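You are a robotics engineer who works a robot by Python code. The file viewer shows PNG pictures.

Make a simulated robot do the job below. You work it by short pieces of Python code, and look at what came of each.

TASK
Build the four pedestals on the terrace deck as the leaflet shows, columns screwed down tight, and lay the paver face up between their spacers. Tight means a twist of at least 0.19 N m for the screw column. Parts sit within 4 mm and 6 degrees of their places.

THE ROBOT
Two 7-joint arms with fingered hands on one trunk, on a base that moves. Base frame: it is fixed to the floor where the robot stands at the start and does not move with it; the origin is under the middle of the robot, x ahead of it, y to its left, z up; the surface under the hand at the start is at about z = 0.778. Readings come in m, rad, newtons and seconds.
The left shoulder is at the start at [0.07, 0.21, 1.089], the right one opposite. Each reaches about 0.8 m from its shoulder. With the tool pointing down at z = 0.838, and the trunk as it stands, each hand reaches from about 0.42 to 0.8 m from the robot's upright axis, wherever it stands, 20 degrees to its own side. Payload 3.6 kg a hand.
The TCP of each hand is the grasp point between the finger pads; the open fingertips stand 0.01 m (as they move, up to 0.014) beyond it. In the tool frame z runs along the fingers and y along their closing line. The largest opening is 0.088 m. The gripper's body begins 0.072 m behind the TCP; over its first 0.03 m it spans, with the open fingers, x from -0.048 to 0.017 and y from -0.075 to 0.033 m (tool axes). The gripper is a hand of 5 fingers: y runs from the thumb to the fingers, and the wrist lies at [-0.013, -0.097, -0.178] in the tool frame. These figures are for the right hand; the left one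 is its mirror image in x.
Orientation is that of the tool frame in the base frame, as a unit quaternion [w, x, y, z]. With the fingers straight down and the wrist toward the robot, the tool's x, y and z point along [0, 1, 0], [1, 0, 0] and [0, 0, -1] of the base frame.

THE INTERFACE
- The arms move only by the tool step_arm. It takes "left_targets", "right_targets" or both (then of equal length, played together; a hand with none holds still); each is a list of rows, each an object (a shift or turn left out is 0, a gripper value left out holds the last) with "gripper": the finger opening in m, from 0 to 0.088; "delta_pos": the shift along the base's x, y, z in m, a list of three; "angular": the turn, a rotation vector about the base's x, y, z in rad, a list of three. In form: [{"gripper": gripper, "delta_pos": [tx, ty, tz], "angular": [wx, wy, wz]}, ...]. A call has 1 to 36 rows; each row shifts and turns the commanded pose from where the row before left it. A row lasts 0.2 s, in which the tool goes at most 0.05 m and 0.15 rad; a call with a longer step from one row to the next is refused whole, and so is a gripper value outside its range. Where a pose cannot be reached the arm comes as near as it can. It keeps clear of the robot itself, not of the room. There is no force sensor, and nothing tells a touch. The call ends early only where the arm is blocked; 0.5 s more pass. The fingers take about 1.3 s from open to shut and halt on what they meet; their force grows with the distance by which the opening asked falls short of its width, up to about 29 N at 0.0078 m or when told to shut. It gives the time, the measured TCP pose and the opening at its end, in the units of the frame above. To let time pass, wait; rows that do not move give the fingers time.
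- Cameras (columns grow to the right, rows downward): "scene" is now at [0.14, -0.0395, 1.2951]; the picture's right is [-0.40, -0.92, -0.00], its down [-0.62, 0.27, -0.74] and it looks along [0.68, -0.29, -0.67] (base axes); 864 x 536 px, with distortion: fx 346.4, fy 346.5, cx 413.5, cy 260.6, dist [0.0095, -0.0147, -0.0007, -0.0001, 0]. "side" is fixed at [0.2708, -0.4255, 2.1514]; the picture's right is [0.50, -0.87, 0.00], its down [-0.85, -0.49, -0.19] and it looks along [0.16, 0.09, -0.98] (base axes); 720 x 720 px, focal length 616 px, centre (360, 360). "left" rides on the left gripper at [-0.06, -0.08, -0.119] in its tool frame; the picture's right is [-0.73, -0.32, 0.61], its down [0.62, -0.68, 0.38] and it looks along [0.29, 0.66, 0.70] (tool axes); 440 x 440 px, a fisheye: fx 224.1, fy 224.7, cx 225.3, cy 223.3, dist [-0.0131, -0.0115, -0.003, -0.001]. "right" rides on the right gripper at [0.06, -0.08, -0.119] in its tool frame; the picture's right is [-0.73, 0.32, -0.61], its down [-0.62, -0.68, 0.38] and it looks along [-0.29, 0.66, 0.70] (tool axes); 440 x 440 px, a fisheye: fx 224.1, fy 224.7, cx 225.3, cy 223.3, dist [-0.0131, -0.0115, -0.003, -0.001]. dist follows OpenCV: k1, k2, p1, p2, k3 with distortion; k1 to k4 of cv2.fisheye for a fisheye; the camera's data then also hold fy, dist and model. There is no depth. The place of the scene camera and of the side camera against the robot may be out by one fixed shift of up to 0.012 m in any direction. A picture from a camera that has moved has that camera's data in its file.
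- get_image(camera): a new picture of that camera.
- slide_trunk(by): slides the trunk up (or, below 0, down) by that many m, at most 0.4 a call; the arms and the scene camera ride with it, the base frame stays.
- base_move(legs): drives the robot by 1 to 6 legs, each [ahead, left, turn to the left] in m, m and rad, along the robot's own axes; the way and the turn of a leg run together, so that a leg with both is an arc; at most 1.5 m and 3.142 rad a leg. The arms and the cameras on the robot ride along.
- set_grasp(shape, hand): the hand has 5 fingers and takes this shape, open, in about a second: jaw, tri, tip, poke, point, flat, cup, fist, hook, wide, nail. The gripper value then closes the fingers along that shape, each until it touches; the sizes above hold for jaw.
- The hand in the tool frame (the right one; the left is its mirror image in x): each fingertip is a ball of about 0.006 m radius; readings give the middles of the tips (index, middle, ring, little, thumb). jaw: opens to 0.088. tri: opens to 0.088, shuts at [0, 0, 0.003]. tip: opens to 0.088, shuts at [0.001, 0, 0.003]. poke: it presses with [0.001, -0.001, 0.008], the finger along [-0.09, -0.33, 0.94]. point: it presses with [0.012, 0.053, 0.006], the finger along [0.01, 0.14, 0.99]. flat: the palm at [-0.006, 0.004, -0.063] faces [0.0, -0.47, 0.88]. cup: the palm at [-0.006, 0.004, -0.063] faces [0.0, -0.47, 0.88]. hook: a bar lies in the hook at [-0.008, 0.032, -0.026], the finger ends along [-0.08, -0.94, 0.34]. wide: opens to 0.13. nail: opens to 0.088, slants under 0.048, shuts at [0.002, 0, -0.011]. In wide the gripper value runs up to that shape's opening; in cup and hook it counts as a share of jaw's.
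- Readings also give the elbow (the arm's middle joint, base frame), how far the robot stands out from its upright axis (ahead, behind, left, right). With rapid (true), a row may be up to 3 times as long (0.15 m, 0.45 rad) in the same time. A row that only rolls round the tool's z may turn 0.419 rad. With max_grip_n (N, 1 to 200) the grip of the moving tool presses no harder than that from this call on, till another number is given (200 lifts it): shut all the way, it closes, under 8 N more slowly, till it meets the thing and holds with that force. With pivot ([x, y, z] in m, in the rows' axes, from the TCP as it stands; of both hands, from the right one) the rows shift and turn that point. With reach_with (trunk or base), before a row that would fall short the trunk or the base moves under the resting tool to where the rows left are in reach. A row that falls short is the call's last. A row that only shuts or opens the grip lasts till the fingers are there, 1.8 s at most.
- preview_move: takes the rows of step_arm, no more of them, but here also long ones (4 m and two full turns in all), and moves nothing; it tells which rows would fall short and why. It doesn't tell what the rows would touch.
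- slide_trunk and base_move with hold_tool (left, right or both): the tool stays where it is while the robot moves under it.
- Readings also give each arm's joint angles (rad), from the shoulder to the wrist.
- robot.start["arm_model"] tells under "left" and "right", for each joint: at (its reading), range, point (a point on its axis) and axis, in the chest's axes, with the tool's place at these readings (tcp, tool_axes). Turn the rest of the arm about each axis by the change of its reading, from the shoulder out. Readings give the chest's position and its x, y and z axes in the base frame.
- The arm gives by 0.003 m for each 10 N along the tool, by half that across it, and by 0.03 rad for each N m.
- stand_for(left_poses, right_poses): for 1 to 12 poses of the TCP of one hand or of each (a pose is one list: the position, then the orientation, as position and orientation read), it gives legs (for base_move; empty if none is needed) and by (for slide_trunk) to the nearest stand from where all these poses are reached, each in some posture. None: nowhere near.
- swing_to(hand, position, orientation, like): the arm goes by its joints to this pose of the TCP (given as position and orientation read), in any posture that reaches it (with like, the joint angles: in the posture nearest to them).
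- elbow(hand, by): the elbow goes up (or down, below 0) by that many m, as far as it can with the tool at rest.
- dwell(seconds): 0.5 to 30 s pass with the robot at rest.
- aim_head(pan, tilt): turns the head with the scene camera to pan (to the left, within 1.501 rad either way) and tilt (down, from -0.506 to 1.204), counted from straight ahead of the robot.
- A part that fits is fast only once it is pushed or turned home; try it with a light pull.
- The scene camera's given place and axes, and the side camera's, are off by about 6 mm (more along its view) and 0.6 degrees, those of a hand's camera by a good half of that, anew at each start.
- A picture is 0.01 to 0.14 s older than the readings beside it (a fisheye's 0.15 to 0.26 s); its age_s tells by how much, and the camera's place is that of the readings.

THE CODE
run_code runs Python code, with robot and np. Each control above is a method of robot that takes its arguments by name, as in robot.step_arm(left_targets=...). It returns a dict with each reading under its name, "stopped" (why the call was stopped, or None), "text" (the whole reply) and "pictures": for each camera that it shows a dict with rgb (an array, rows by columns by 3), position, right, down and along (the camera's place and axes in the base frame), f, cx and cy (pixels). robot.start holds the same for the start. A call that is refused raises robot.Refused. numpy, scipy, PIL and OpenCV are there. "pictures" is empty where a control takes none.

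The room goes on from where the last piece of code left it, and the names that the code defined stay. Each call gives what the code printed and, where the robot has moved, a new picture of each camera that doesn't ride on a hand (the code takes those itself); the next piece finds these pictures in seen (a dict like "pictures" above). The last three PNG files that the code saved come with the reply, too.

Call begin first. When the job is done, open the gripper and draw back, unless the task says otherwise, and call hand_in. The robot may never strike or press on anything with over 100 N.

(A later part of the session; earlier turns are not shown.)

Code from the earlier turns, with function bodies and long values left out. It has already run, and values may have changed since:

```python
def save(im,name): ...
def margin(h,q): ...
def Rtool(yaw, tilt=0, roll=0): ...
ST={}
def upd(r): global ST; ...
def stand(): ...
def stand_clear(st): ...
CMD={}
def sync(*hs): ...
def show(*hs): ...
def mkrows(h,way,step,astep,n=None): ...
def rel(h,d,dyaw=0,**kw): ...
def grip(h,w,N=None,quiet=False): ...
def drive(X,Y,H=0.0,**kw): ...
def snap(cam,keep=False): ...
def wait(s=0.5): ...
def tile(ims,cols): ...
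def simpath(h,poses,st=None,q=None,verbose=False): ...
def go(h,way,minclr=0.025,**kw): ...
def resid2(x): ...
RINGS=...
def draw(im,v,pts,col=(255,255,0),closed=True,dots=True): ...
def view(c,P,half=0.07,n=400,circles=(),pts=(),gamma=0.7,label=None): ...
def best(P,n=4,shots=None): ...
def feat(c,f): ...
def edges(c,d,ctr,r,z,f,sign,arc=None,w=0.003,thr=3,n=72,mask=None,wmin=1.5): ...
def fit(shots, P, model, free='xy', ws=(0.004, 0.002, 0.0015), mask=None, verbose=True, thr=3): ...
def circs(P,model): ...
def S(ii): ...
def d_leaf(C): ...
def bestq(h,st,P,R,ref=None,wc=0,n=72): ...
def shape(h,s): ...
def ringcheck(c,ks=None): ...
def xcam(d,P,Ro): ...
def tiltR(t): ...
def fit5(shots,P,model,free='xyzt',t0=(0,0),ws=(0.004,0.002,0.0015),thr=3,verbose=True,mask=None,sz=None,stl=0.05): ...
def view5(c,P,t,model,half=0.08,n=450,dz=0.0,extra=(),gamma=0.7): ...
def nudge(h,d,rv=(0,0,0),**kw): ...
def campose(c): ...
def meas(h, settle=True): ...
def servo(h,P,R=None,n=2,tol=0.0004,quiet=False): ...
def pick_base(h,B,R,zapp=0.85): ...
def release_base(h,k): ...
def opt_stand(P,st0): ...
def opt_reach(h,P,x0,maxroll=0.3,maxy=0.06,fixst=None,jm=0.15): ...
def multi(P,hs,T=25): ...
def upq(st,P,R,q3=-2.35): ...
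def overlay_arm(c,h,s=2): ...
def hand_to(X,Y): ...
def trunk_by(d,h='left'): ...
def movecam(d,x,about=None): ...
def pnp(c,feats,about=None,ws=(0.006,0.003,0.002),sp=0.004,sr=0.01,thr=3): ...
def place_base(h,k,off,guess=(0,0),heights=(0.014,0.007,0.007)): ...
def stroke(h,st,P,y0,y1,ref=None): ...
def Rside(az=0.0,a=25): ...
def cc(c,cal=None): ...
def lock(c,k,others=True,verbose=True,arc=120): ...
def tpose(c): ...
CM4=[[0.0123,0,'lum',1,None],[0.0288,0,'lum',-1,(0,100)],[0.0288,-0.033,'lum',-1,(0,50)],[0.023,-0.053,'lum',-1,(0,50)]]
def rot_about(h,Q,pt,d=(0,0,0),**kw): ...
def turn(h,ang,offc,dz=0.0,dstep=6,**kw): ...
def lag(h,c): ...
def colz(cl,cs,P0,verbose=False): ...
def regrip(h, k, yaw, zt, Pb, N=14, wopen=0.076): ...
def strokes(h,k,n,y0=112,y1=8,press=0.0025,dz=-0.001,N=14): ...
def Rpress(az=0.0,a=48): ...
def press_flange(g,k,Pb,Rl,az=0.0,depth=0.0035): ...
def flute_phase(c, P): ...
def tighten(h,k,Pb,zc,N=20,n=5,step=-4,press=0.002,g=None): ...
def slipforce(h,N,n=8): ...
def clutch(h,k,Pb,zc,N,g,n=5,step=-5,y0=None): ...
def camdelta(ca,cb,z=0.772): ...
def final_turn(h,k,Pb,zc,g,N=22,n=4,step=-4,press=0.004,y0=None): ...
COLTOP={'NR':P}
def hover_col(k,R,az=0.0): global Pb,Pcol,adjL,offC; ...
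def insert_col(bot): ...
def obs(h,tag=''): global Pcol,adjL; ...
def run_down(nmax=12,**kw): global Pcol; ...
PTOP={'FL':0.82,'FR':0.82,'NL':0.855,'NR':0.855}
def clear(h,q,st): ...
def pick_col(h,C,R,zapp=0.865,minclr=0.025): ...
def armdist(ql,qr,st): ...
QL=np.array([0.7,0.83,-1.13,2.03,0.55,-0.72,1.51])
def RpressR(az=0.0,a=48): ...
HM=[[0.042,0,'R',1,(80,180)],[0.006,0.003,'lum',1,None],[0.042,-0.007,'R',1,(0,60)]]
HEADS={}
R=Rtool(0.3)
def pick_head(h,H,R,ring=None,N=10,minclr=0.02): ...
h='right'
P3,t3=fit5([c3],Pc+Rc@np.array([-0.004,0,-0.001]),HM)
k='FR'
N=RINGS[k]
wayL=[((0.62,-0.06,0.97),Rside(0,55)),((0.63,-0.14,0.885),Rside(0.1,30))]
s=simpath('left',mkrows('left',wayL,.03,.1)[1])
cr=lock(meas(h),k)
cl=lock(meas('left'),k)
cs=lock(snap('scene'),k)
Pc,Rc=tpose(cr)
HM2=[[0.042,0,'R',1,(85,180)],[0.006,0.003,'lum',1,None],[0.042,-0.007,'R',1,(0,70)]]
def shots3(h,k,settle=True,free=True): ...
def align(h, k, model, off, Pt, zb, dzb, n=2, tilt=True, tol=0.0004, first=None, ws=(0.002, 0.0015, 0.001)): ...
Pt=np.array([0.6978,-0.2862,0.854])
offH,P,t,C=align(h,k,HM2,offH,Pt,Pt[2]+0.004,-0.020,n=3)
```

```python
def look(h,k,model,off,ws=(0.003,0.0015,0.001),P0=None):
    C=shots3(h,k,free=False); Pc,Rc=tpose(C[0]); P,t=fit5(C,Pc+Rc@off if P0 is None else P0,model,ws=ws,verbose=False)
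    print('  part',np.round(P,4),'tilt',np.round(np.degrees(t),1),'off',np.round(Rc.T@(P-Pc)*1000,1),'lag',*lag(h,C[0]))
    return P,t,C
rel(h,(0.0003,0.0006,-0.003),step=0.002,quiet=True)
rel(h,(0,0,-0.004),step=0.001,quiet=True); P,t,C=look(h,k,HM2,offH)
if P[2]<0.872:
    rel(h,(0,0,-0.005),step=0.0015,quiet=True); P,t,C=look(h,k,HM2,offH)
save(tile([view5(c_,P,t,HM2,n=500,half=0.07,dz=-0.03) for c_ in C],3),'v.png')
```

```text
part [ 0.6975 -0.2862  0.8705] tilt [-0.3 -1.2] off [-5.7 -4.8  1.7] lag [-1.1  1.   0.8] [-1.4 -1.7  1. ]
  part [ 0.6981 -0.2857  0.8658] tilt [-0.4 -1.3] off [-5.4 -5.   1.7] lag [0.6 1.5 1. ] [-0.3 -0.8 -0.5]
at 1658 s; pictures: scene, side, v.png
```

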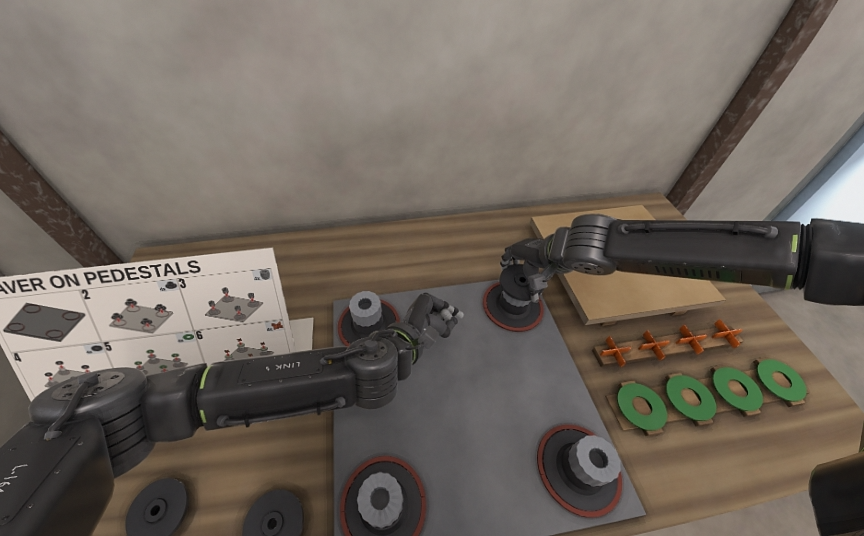

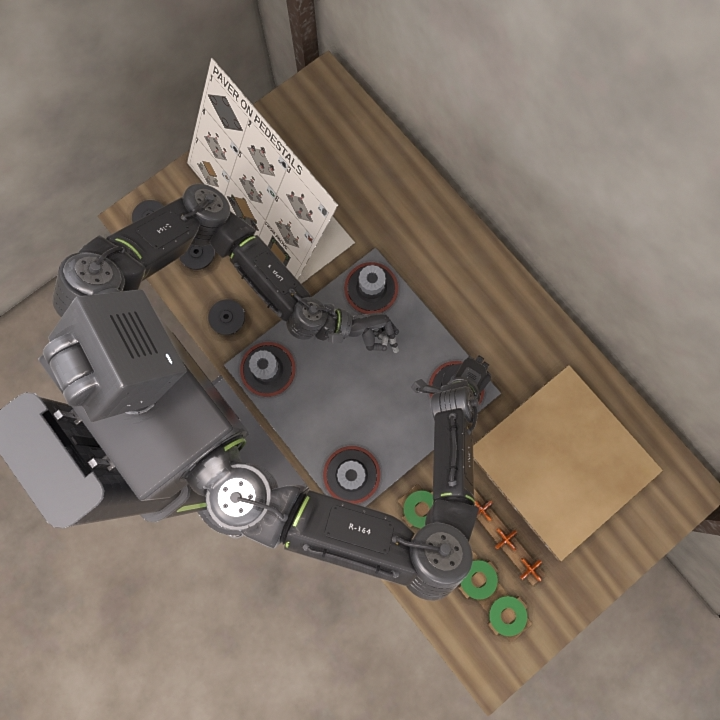

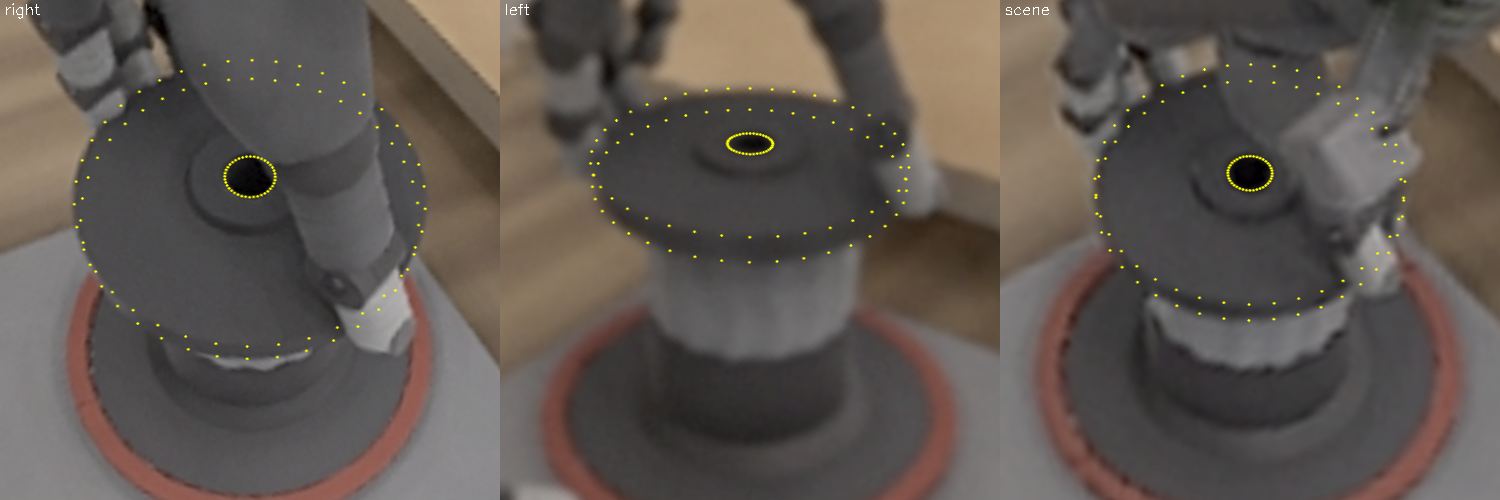

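```python
rel(h,(0,0,-0.004),step=0.0015,quiet=True); P,t,C=look(h,k,HM2,offH)
rel(h,(0,0,-0.002),step=0.001,quiet=True); P,t,C=look(h,k,HM2,offH,P0=P)
rel(h,(0,0,-0.0015),step=0.001,quiet=True); P,t,C=look(h,k,HM2,offH,P0=P)
save(tile([view5(c_,P,t,HM2,n=500,half=0.07,dz=-0.03) for c_ in C],3),'v.png')
```

```text
part [ 0.6984 -0.2857  0.8613] tilt [-0.1 -0.9] off [-5.5 -4.9  1.6] lag [1.3 1.2 0.6] [ 0.1 -1.  -0.9]
  part [ 0.6983 -0.2857  0.8612] tilt [ 0.3 -0.8] off [-5.4 -4.9  1.2] lag [1.3 1.1 2.1] [-0.2 -0.2 -0.9]
  part [ 0.6983 -0.2855  0.8612] tilt [ 0.1 -0.5] off [-5.6 -4.9  0.8] lag [-0.5 -0.2  3.1] [-3.1  0.7 -3. ]
at 1661 s; pictures: scene, side, v.png
```

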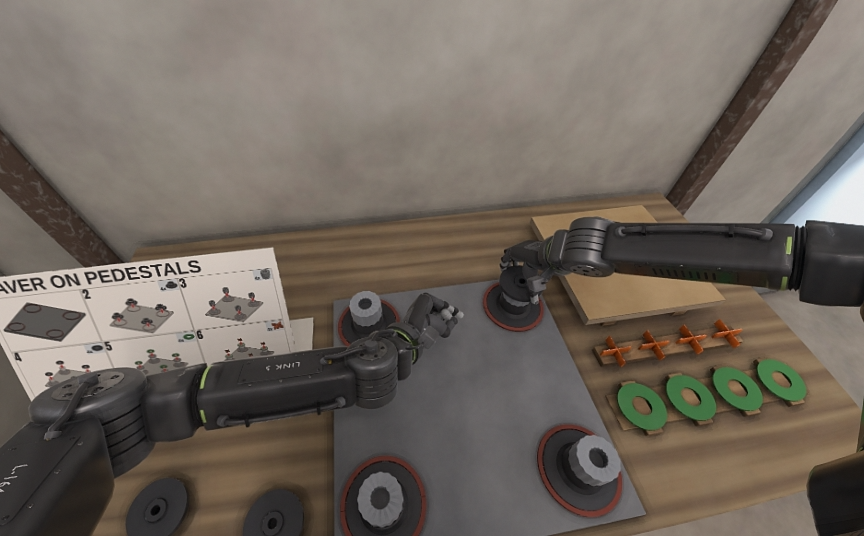

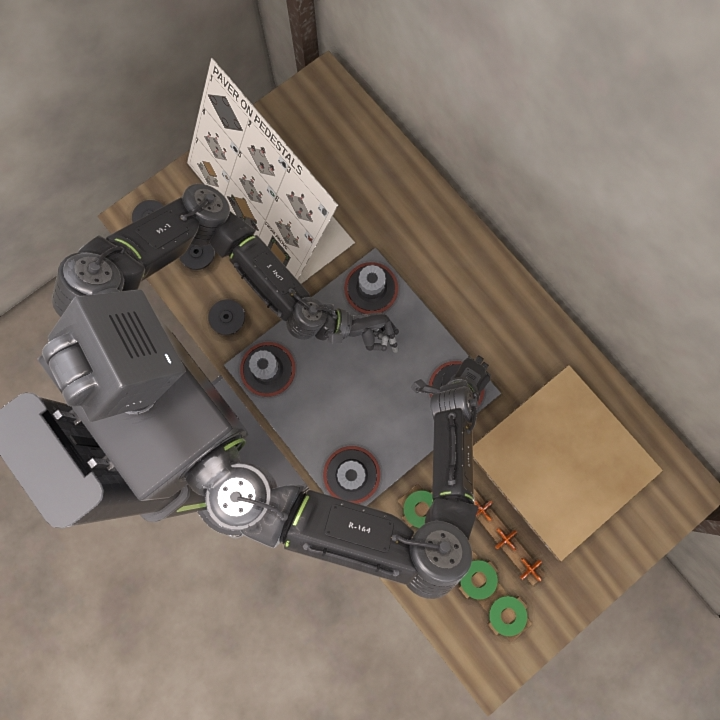

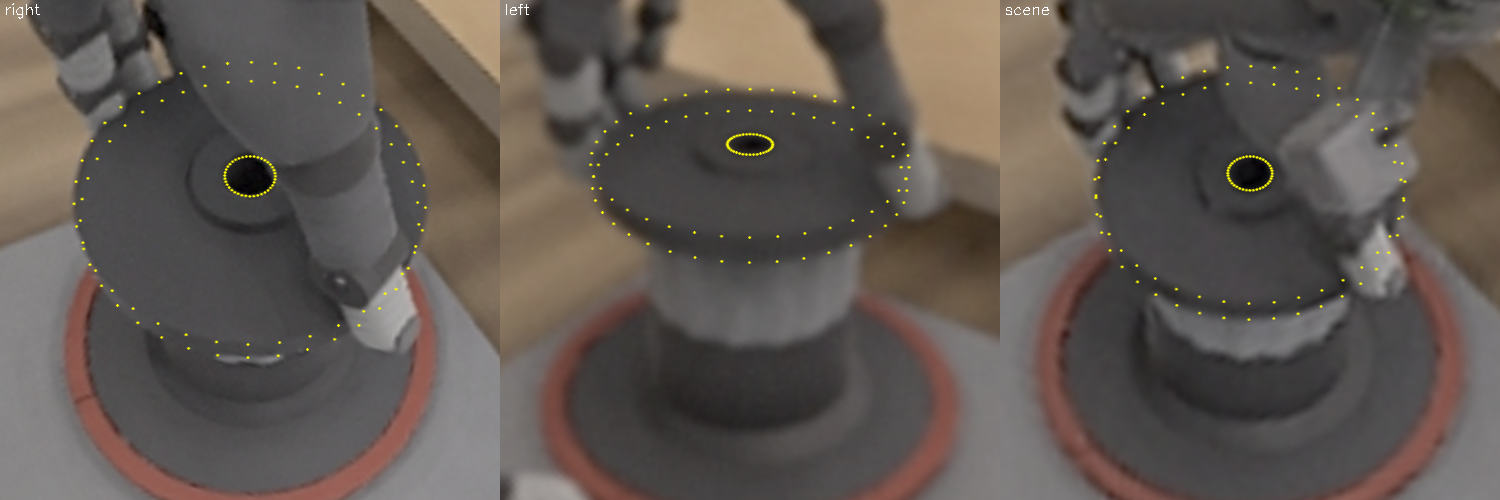

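```python
rel(h,(0,0,0.0035+0.0022),step=0.0015,quiet=True); P1,t1,C1_=look(h,k,HM2,offH,P0=P+[0,0,0.002])
fit5(C1_[1:],Pt,CM4[2:3],'z',ws=(0.004,0.0015)); fit5(C[1:],Pt,CM4[2:3],'z',ws=(0.004,0.0015))
save(tile([view(c_[1],np.array([*Pt[:2],0.83]),0.06,600) for c_ in (C,C1_)],2),'v.png')
```

```text
part [ 0.6981 -0.2857  0.864 ] tilt [-1.  -1.4] off [-5.5 -4.9  2. ] lag [0.1 1.2 2.2] [-1.  -0.7  0.8]
  P [ 0.6978 -0.2862  0.8524] tilt deg [0. 0.] n 40 inl 40 med 0.14
  P [ 0.6978 -0.2862  0.8525] tilt deg [0. 0.] n 40 inl 40 med 0.14
at 1663 s; pictures: scene, side, v.png
```

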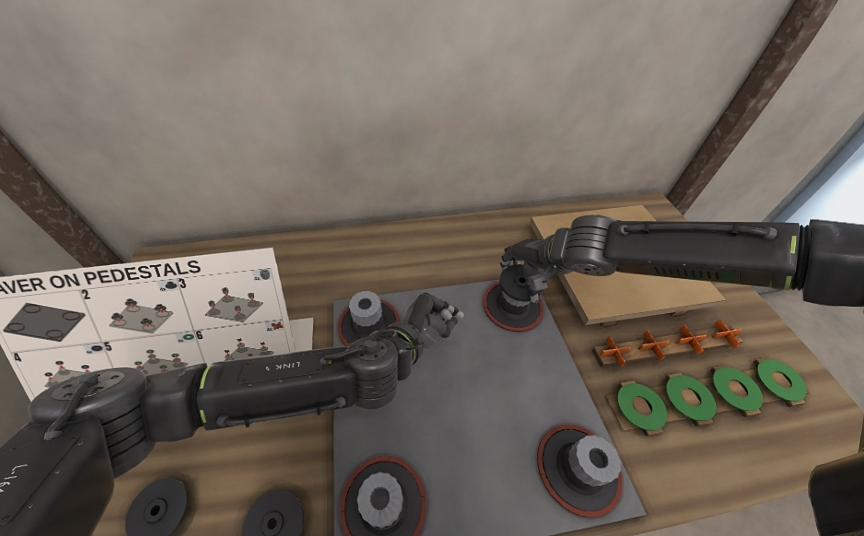

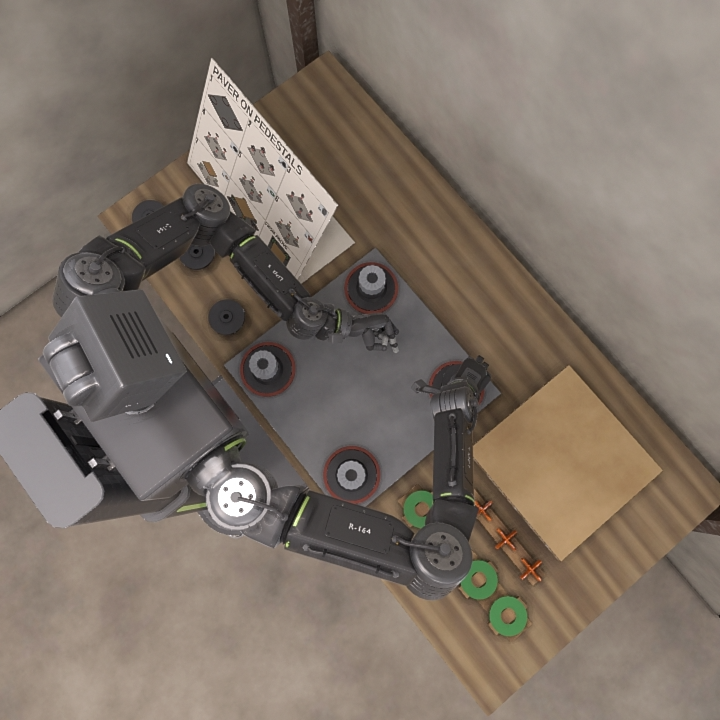

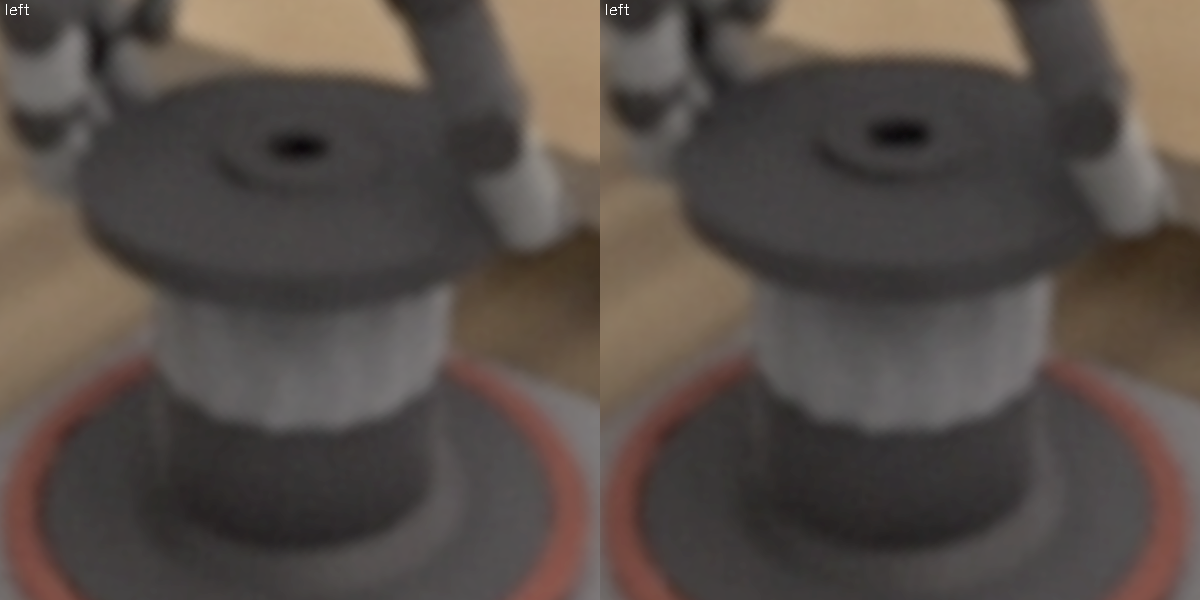

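```python
rel(h,(0,0,-0.0035),step=0.0015,quiet=True); grip(h,0.0,24,quiet=True)
rel(h,(0,0,-0.006),step=0.0015,quiet=True,check=False); P,t,C=look(h,k,HM2,offH,P0=P)
rel(h,(0,0,0.008),step=0.0015,quiet=True,check=False); P1,t1,C1_=look(h,k,HM2,offH,P0=P+[0,0,0.001])
fit5(C1_[1:],Pt,CM4[2:3],'z',ws=(0.004,0.0015)); print(ST['right_fingertips'])
save(tile([view(c_[1],np.array([*Pt[:2],0.83]),0.06,600) for c_ in (C,C1_)],2),'v.png')
```

```text
part [ 0.6984 -0.286   0.8609] tilt [-0.  -0.7] off [-6.3 -5.1  0.5] lag [-0.5  1.   7. ] [-2.8 -0.2 -1.3]
  part [ 0.6978 -0.2857  0.8616] tilt [-0.  -1.6] off [-4.9 -5.3  1.8] lag [ 0.3  0.4 -0.6] [-2.4  1.1  1. ]
  P [ 0.6978 -0.2862  0.8523] tilt deg [0. 0.] n 40 inl 40 med 0.14
[[0.0046, 0.0381, 0.0039], [-0.009, 0.0393, 0.004], [-0.0225, 0.0362, -0.0003], [-0.035, 0.0353, -0.0106], [0.0016, -0.0489, 0.0016]]
at 1668 s; pictures: scene, side, v.png
```

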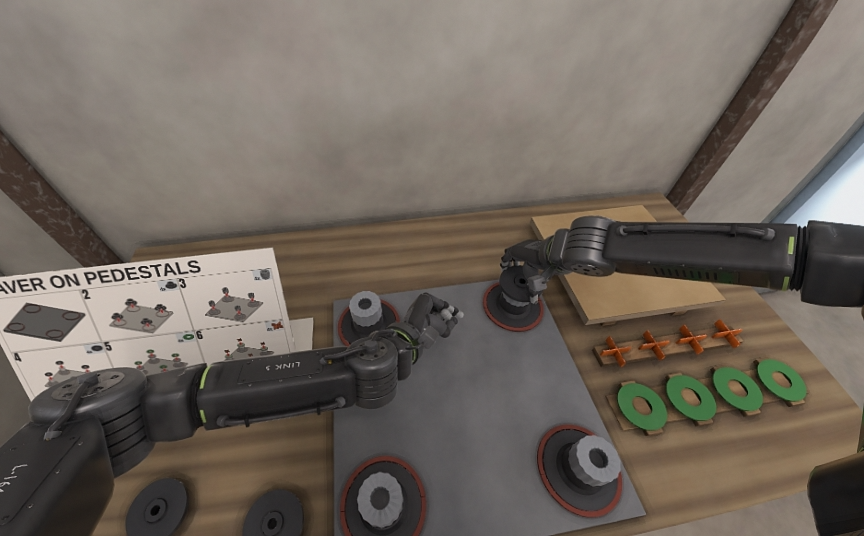

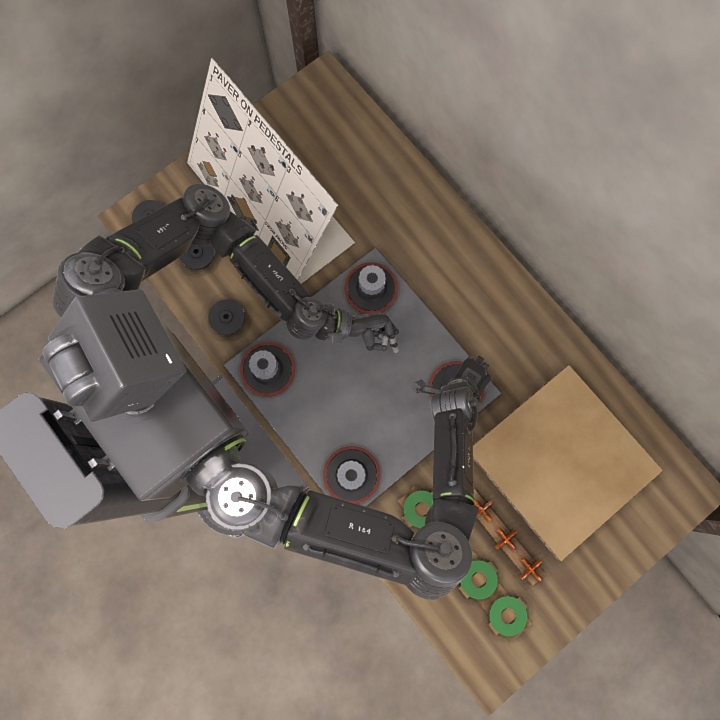

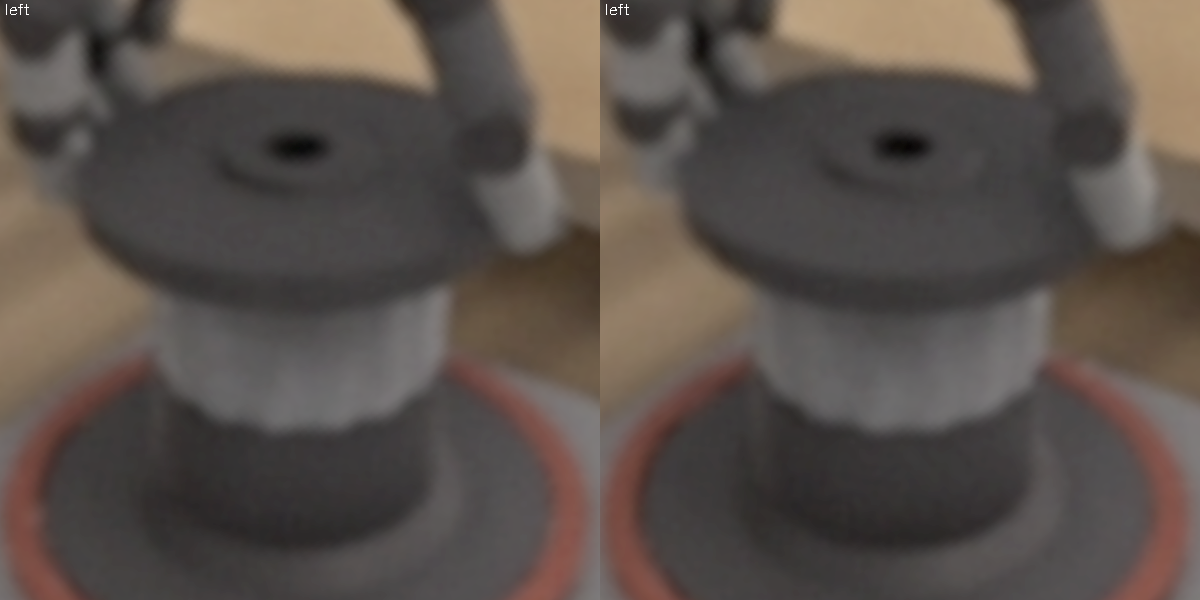

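```python
rel(h,(0,0,0.0025),step=0.0015,quiet=True,check=False); P1,t1,C1_=look(h,k,HM2,offH,P0=P+[0,0,0.002])
fit5(C1_[1:],Pt,CM4[2:3],'z',ws=(0.004,0.0015))
rel(h,(0,0,-0.0045),step=0.0015,quiet=True,check=False); P,t,C=look(h,k,HM2,offH,P0=P)
rel(h,(0,0,0.001),quiet=True,check=False)
grip(h,0.105,12); rel(h,(0,0,0.05),step=0.015)
C=shots3(h,k); P,t=fit5(C,P,HM2)
save(tile([view5(c_,P,t,[],n=500,half=0.07,dz=-0.03) for c_ in C],3),'v.png')
```

```text
part [ 0.6958 -0.2864  0.8646] tilt [ 0.6 -7.3] off [-5.2 -9.4  5. ] lag [2.3 2.6 7.6] [-1.7  2.9  1.7]
  P [ 0.6978 -0.2862  0.8524] tilt deg [0. 0.] n 40 inl 40 med 0.17
R [ 0.7039 -0.2764  0.8711] ypr [17.2  2.1 -1.6] w 0.0611 err mm [ 3.2  3.  10.3] mrad [-5  9  2] q [ 1.6   1.08 -2.09  1.82  0.94 -0.61  0.82] clr [0.348 0.109 0.121]
OFF: ["right joints allow a turn about the tool's z of: [2.269, -0.175]"]
Traceback (most recent call last):
  File "code121", line 3, in <module>
    rel(h,(0,0,-0.0045),step=0.0015,quiet=True,check=False); P,t,C=look(h,k,HM2,offH,P0=P)
    ~~~^^^^^^^^^^^^^^^^^^^^^^^^^^^^^^^^^^^^^^^^^^^^^^^^^^^^
  File "code12", line 38, in rel
    def rel(h,d,dyaw=0,**kw): return move(h,CMD[h][0]+np.array(d,float),Rz(dyaw)@CMD[h][1],**kw)
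                                     ~~~~^^^^^^^^^^^^^^^^^^^^^^^^^^^^^^^^^^^^^^^^^^^^^^^^^^^^^^^
  File "code12", line 37, in move
    def move(h,P=None,R=None,**kw): return path(h,[(P,R)],**kw)
                                           ~~~~^^^^^^^^^^^^^^^^
  File "code14", line 15, in path
    if strict: raise Halt(r['stopped'])
               ^^^^^^^^^^^^^^^^^^^^^^^^
Halt: None
at 1671 s; pictures: scene, side
```

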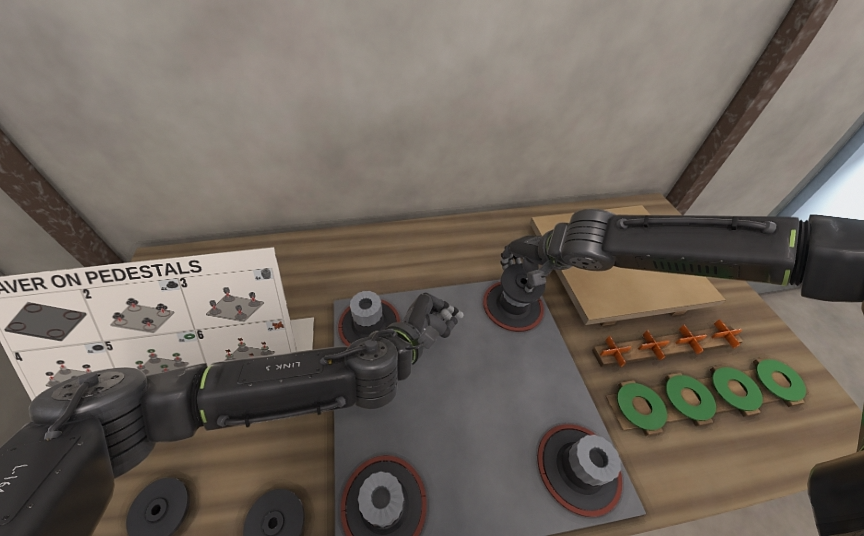

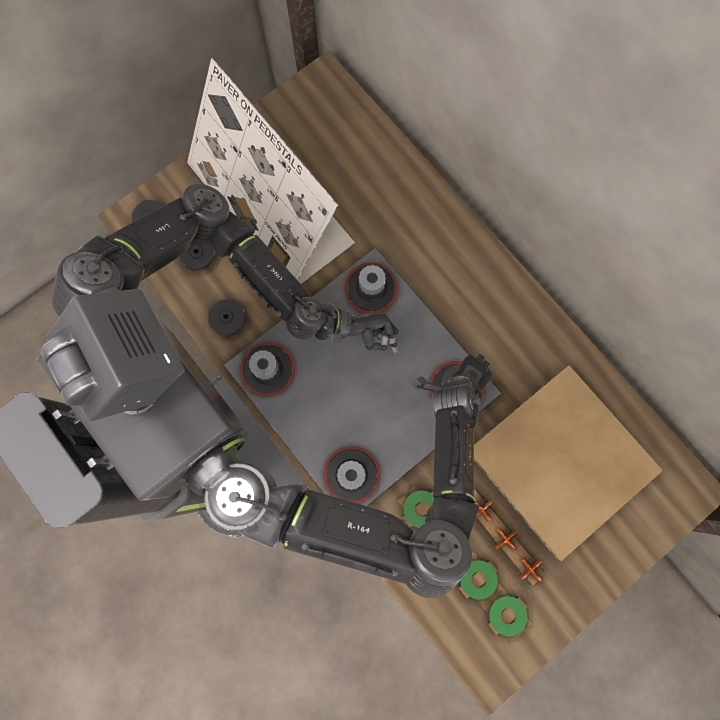

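```python
print(ST['right_fingertips'])
C=[lock(snap(c_),k,verbose=False) for c_ in ('right','left','scene')]
save(tile([view(c_,np.array([*Pt[:2],0.85]),0.075,500) for c_ in C]+[view(c_,np.array([*Pt[:2],0.85]),0.075,500) for c_ in C1_],3),'v.png')
```

```text
[[0.0057, 0.033, 0.0038], [-0.0096, 0.0333, 0.0031], [-0.0239, 0.0297, 0.0001], [-0.0364, 0.0303, -0.0101], [-0.0021, -0.0302, 0.004]]
at 1671 s; pictures: v.png
```

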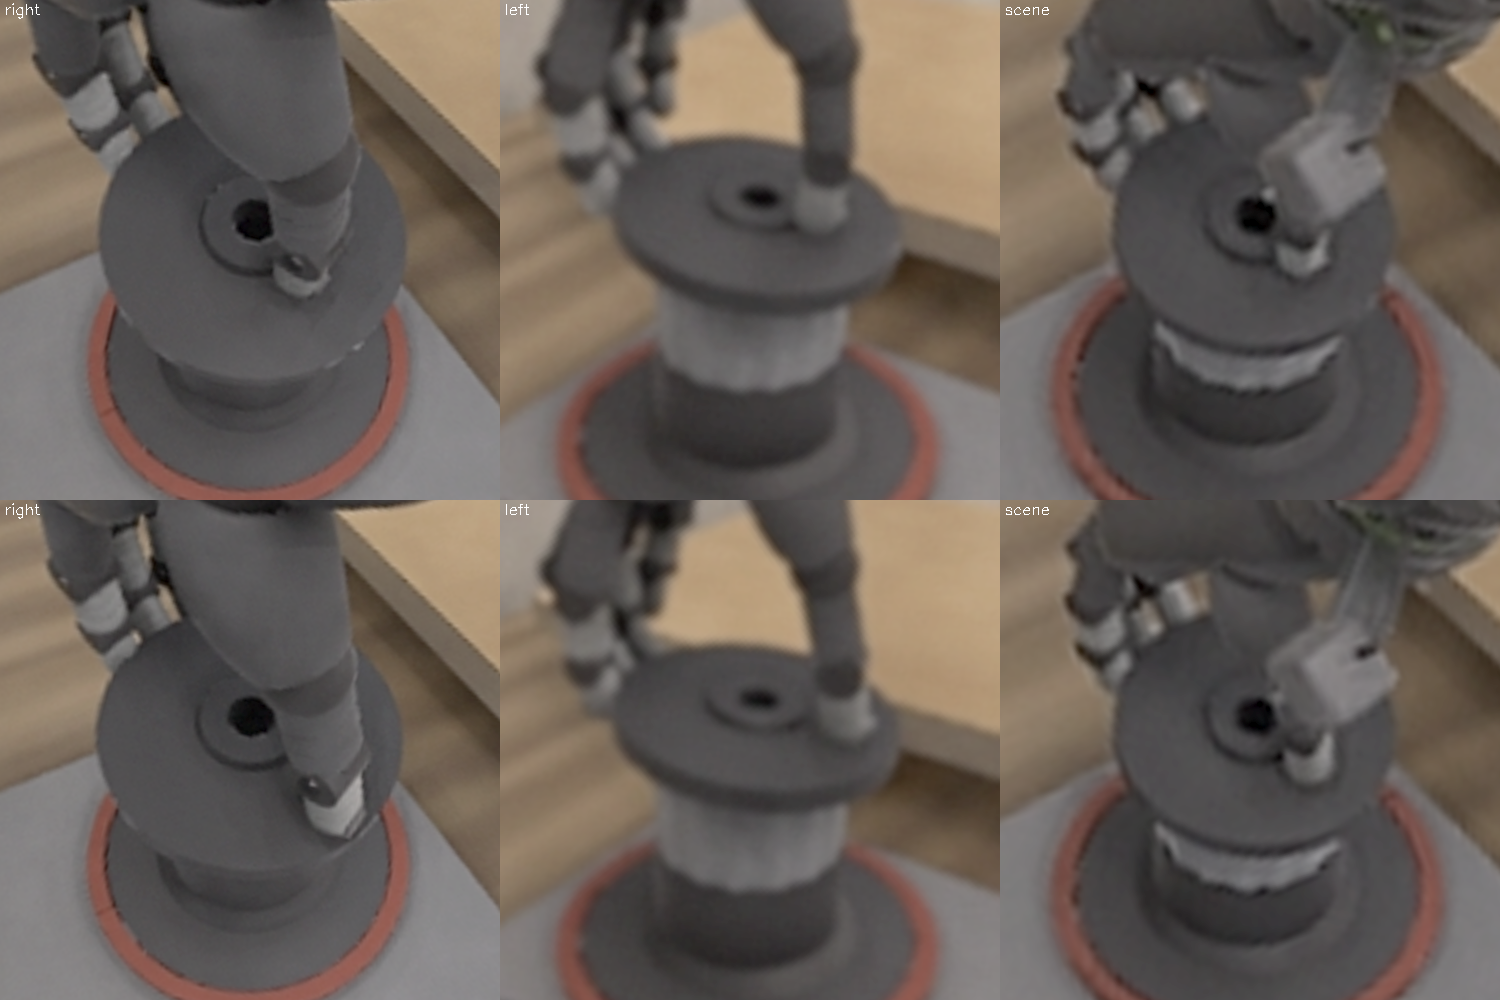

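```python
r=upd(robot.step_arm(right_targets=[dict(gripper=0.07,delta_pos=[0,0,0.004]),dict(gripper=0.08,delta_pos=[0,0,0.004]),dict(gripper=0.09,delta_pos=[0,0,0.004]),dict(gripper=0.10,delta_pos=[0,0,0.003]),dict(delta_pos=[0,0,0.003])],max_grip_n=12)); sync(h); show(h)
rel(h,(0,0,0.04),step=0.015); sync(h)
C=shots3(h,k); P,t=fit5(C,np.array([0.698,-0.286,0.8612]),HM2); fit5(C,Pt,CM4[2:3],'xy',ws=(0.003,0.0015))
save(tile([view5(c_,P,t,HM2[:1],n=500,half=0.07,dz=-0.03) for c_ in C],3),'v.png')
```

```text
R [ 0.6999 -0.2797  0.879 ] ypr [17.   1.7 -1.7] w 0.0979 err mm [0. 0. 0.] mrad [0 0 0] q [ 1.61  1.1  -2.08  1.86  0.93 -0.62  0.82] clr [0.352 0.117 0.13 ]
R [ 0.7016 -0.2799  0.9181] ypr [17.   1.7 -1.7] w 0.097 err mm [ 1.7 -0.2 -0.9] mrad [0 0 0] q [ 1.68  1.14 -2.05  1.9   1.03 -0.69  0.74] clr [0.358 0.156 0.169]
  P [ 0.6978 -0.2866  0.8611] tilt deg [ 0.1 -0.6] n 354 inl 326 med 0.14
  P [ 0.697  -0.2848  0.854 ] tilt deg [0. 0.] n 53 inl 48 med 0.22
at 1674 s; pictures: scene, side, v.png
```

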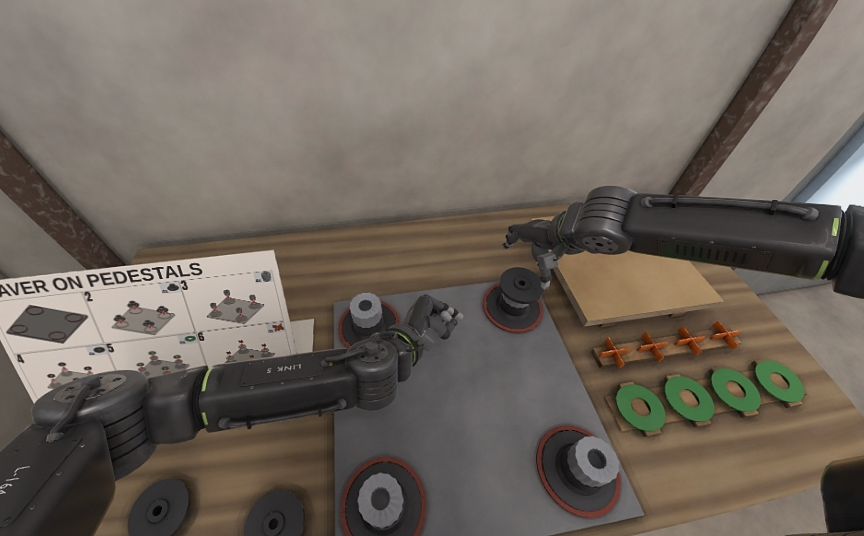

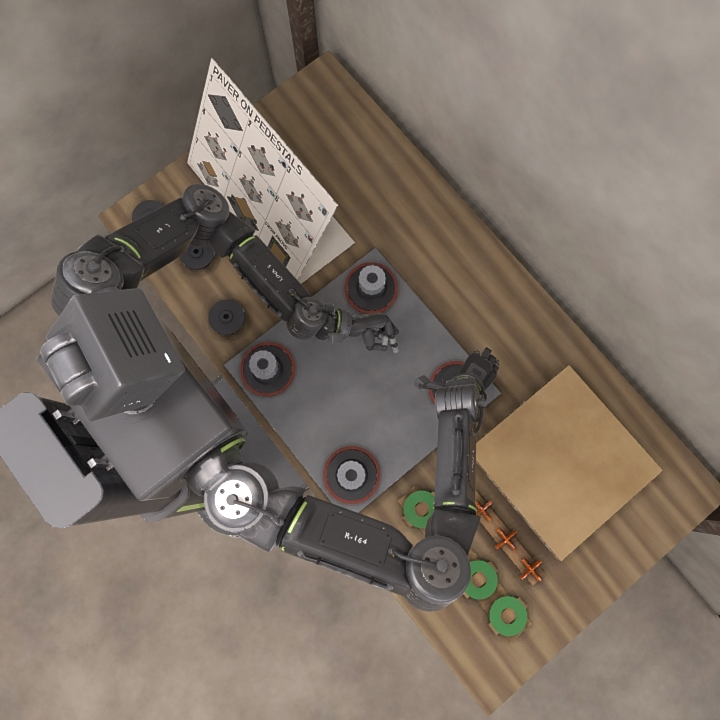

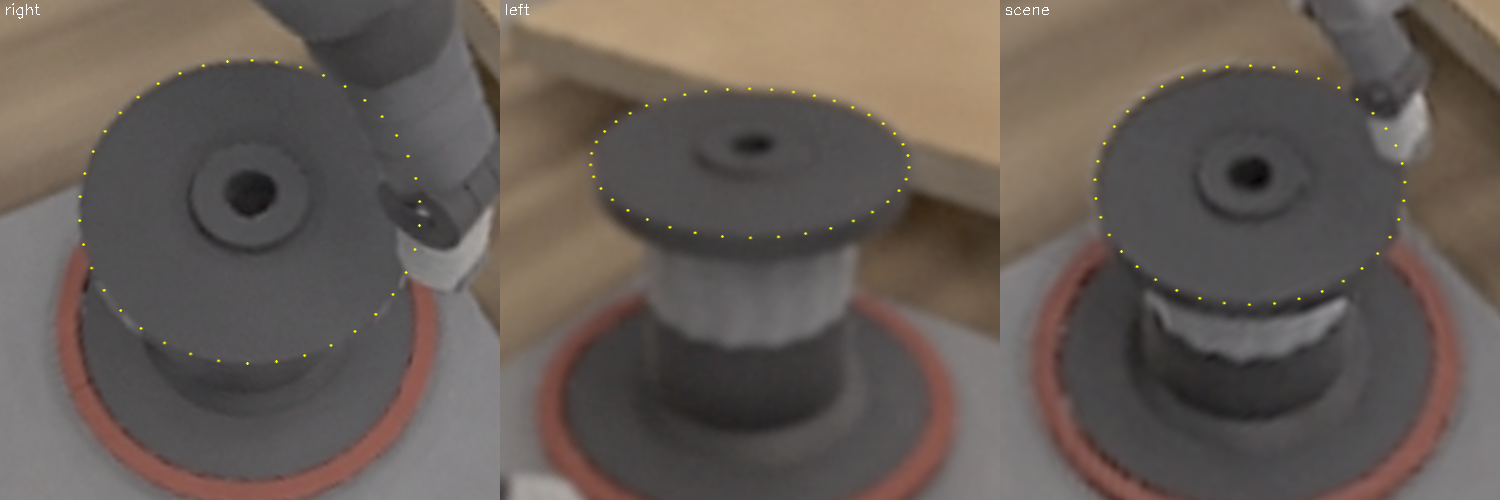

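```python
HEADTOP={'FR':P}; PTOP['FR']=0.865
def RsideR(az=0.0,a=25): return Rtool(az,0,np.radians(90-a))
go('right',[((0.68,-0.30,0.97),Rtool(0.15))]); shape('right','poke')
go('left',[((0.64,-0.10,0.97),Rside(0,55)),((0.64,-0.02,0.97),Rtool(-0.2))])
drive(-0.04,0.0); st=stand()
for nm,s_ in (('H3',(-0.05,0.30,0,1.2)),('H2',(-0.04,0.22,0,1.2)),('H1',(-0.07,0.06,0,1.2))):
    for y in (-0.2,0.0):
        q=bestq('left',s_,HEADS[nm],Rtool(y)); print(nm,y,np.round(q,2),round(margin('left',q),2),np.round(clear('left',q,s_),3),stand_clear(s_))
for kk,s_ in (('FL',(0.18,-0.03,0,1.2)),('NR',(-0.09,-0.37,0,1.2)),('NL',(-0.09,-0.07,0,1.2))):
    q=bestq('left',s_,(*RINGS[kk],0.86),Rtool(-0.2)); qr=bestq('right',s_,np.array([*RINGS[kk],0.885])+[-0.06,-0.15,0],RsideR(-0.1,30),ref=QL,wc=10)
    print(kk,np.round(q,2),round(margin('left',q),2),np.round(clear('left',q,s_),3),'R',np.round(qr,2),round(margin('right',qr),2),np.round(clear('right',qr,s_),3),round(armdist(q,qr,s_),3))
```

```text
R [ 0.6796 -0.2992  0.9708] ypr [ 8.8 -0.3 -0.1] w 0.097 err mm [-0.4  0.8  0.8] mrad [ 0 -4  3] q [ 1.77  1.29 -1.98  2.05  1.03 -0.85  0.83] clr [0.38  0.2   0.222]
right poke [[0.0018, 0.0012, 0.0034], [-0.0072, -0.0029, -0.035], [-0.0211, -0.006, -0.0435], [-0.0329, -0.0067, -0.0473], [0.0111, -0.0001, -0.0316]] 0.0
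L [ 0.6388 -0.019   0.9695] ypr [-11.4  -0.1   0.2] w 0.0004 err mm [-1.2  1.  -0.5] mrad [ 3 -3  1] q [ 1.77  0.34 -1.96  2.05  0.9  -1.22  1.73] clr [0.111 0.216 0.22 ]
stand [-0.0414 -0.0018 -0.0024  1.2044] odo [-0.038, 0.0148, -0.367]
H3 -0.2 [ 0.74  0.99 -1.41  1.99  0.32 -0.92  1.15] 0.49 [0.094 0.114 0.03 ] 0.14999999999999997
H3 0.0 [ 1.11  0.93 -1.87  2.    0.26 -1.03  1.62] 0.38 [0.096 0.125 0.031] 0.14999999999999997
H2 -0.2 [ 1.2   0.75 -1.93  1.89  0.34 -0.94  1.51] 0.48 [0.064 0.245 0.031] 0.1508679276123039
H2 0.0 [ 1.34  0.64 -2.12  1.89  0.36 -1.06  1.84] 0.36 [0.065 0.257 0.031] 0.1508679276123039
H1 -0.2 [ 1.27  0.7  -2.03  1.92  0.32 -0.96  1.62] 0.46 [0.099 0.115 0.031] 0.2597057550292606
H1 0.0 [ 1.39  0.58 -2.2   1.92  0.36 -1.07  1.94] 0.34 [0.101 0.105 0.031] 0.2597057550292606
FL [ 1.56  0.46 -2.08  1.82  0.66 -0.96  1.61] 0.45 [0.052 0.096 0.11 ] R [ 0.31  0.99 -0.89  2.02  0.48 -0.28  1.63] 0.49 [0.274 0.077 0.091] 0.112
NR [ 1.53  0.62 -2.07  2.    0.56 -1.02  1.62] 0.39 [0.419 0.096 0.109] R [ 0.26  0.95 -0.94  2.14  0.14 -0.38  1.91] 0.38 [0.618 0.223 0.091] 0.111
NL [ 1.53  0.63 -2.08  2.    0.56 -1.01  1.62] 0.4 [0.171 0.096 0.109] R [ 0.18  0.89 -0.83  2.14  0.26 -0.41  1.73] 0.37 [0.347 0.084 0.09 ] 0.111
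at 1682 s; pictures: scene, side
```

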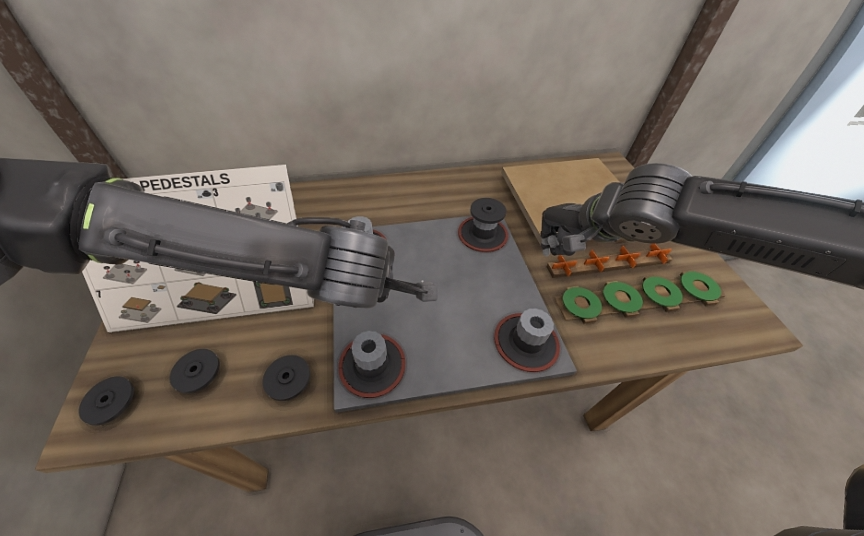

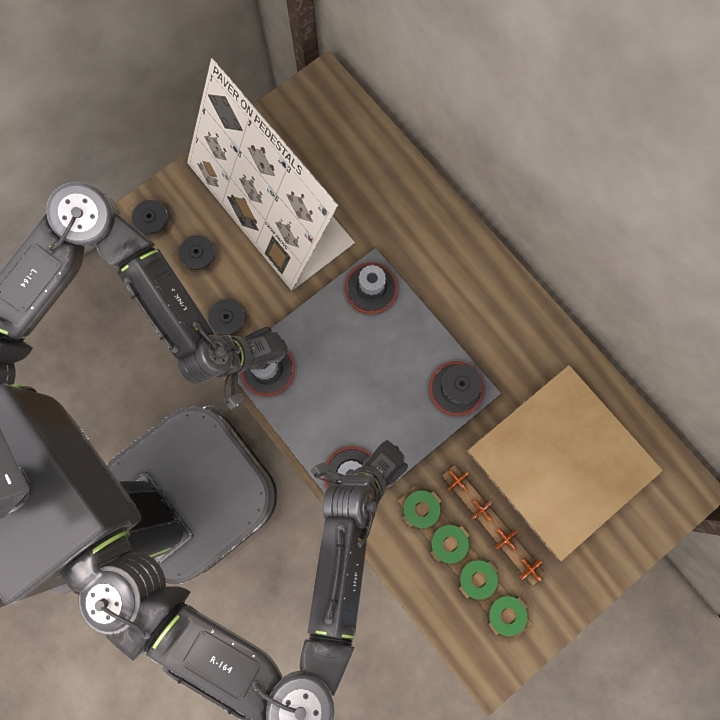

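```python
def take_head(h,H,R,zg=0.7775):
    off=R@np.array([0.004 if h=='right' else -0.004,0.003,0])
    go(h,[((H[0]+off[0],H[1]+off[1],0.93),R),((H[0]+off[0],H[1]+off[1],0.835),R)],quiet=True); c=meas(h)
    P,_=fit([c],H,HM,'xy',ws=(0.005,0.002,0.0015))
    go(h,[((P[0]+off[0],P[1]+off[1],0.797),R)],step=0.012,quiet=True); c=meas(h)
    Q,_=fit([c],P,HM,'xyz',ws=(0.003,0.0015)); P,_=fit([c],P,HM,'xy',ws=(0.003,0.0015))
    dz=np.clip(Q[2]-0.7824,-0.002,0.002)*0.5
    go(h,[((P[0]+off[0],P[1]+off[1],zg+dz),R)],step=0.007,quiet=True); c0=meas(h)
    P,_=fit([c0],P,HM,'xy',ws=(0.002,0.0015)); e=P+off-campose(c0)[0]; print('  head - tcp',np.round(e*1000,1))
    if np.hypot(*e[:2])>0.001: rel(h,(e[0],e[1],0),quiet=True); wait()
    grip(h,0.0,6,quiet=True); wait(); c1=snap(h); grip(h,0.0,10,quiet=True); wait(); print(ST[h+'_fingertips'],ST[h+'_grip_width'])
    rel(h,(0,0,0.016),step=0.008,quiet=True); rel(h,(0,0,0.04),step=0.015); c3=meas(h); Pc,Rc=campose(c3)
    P3,t3=fit5([c3],Pc+Rc@np.array([-0.005 if h=='right' else 0.005,-0.004,-0.003]),HM); o=Rc.T@(P3-Pc); print('  in hand',np.round(o*1000,1))
    save(tile([view(c0,P,0.075,450,circs(P,HM)),view(c1,P,0.075,450,circs(P,HM)),view5(c3,P3,t3,HM,half=0.075,n=450)],3),'v.png'); return o
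h='left'; shape(h,'wide'); grip(h,0.105,10); meas(h); R=Rtool(-0.2)
offH=take_head(h,HEADS['H1'],R)
```

```text
left wide [[-0.0047, 0.0693, -0.0109], [0.0095, 0.0691, -0.0098], [0.0235, 0.0648, -0.0113], [0.0382, 0.06, -0.0263], [-0.0006, -0.068, -0.0098]] 0.1265
L [ 0.4169 -0.0196  0.9707] ypr [-11.3  -0.2   0.1] w 0.1035 err mm [-2.4 -0.6  0.9] mrad [0 0 0] q [ 1.77  0.34 -1.96  2.05  0.9  -1.22  1.73] clr [0.221 0.205 0.221]
  P [0.3934 0.176  0.7813] n 122 inl 112 med px 0.3 
  P [0.3934 0.1764 0.7816] n 112 inl 102 med px 0.22 
  P [0.3936 0.1765 0.7813] n 112 inl 103 med px 0.22 
  P [0.3911 0.1756 0.7813] n 100 inl 76 med px 0.28 
  head - tcp [-2.1 -1.   6.1]
[[-0.0051, 0.0416, 0.0043], [0.0088, 0.0409, 0.0041], [0.0224, 0.0401, 0.0], [0.0358, 0.0381, -0.0111], [0.0, -0.0494, 0.0022]] 0.0809
L [0.3943 0.1721 0.832 ] ypr [-11.8   0.    0. ] w 0.0806 err mm [ 0.8  1.1 -0.3] mrad [-2  1  3] q [ 1.47  0.94 -2.17  2.16  0.34 -0.93  1.59] clr [0.124 0.138 0.082]
  P [0.3927 0.1784 0.8363] tilt deg [ 0.1 -3. ] n 108 inl 90 med 0.19
  in hand [ 6.1 -3.1 -3.4]
at 1699 s; pictures: scene, side, v.png
```

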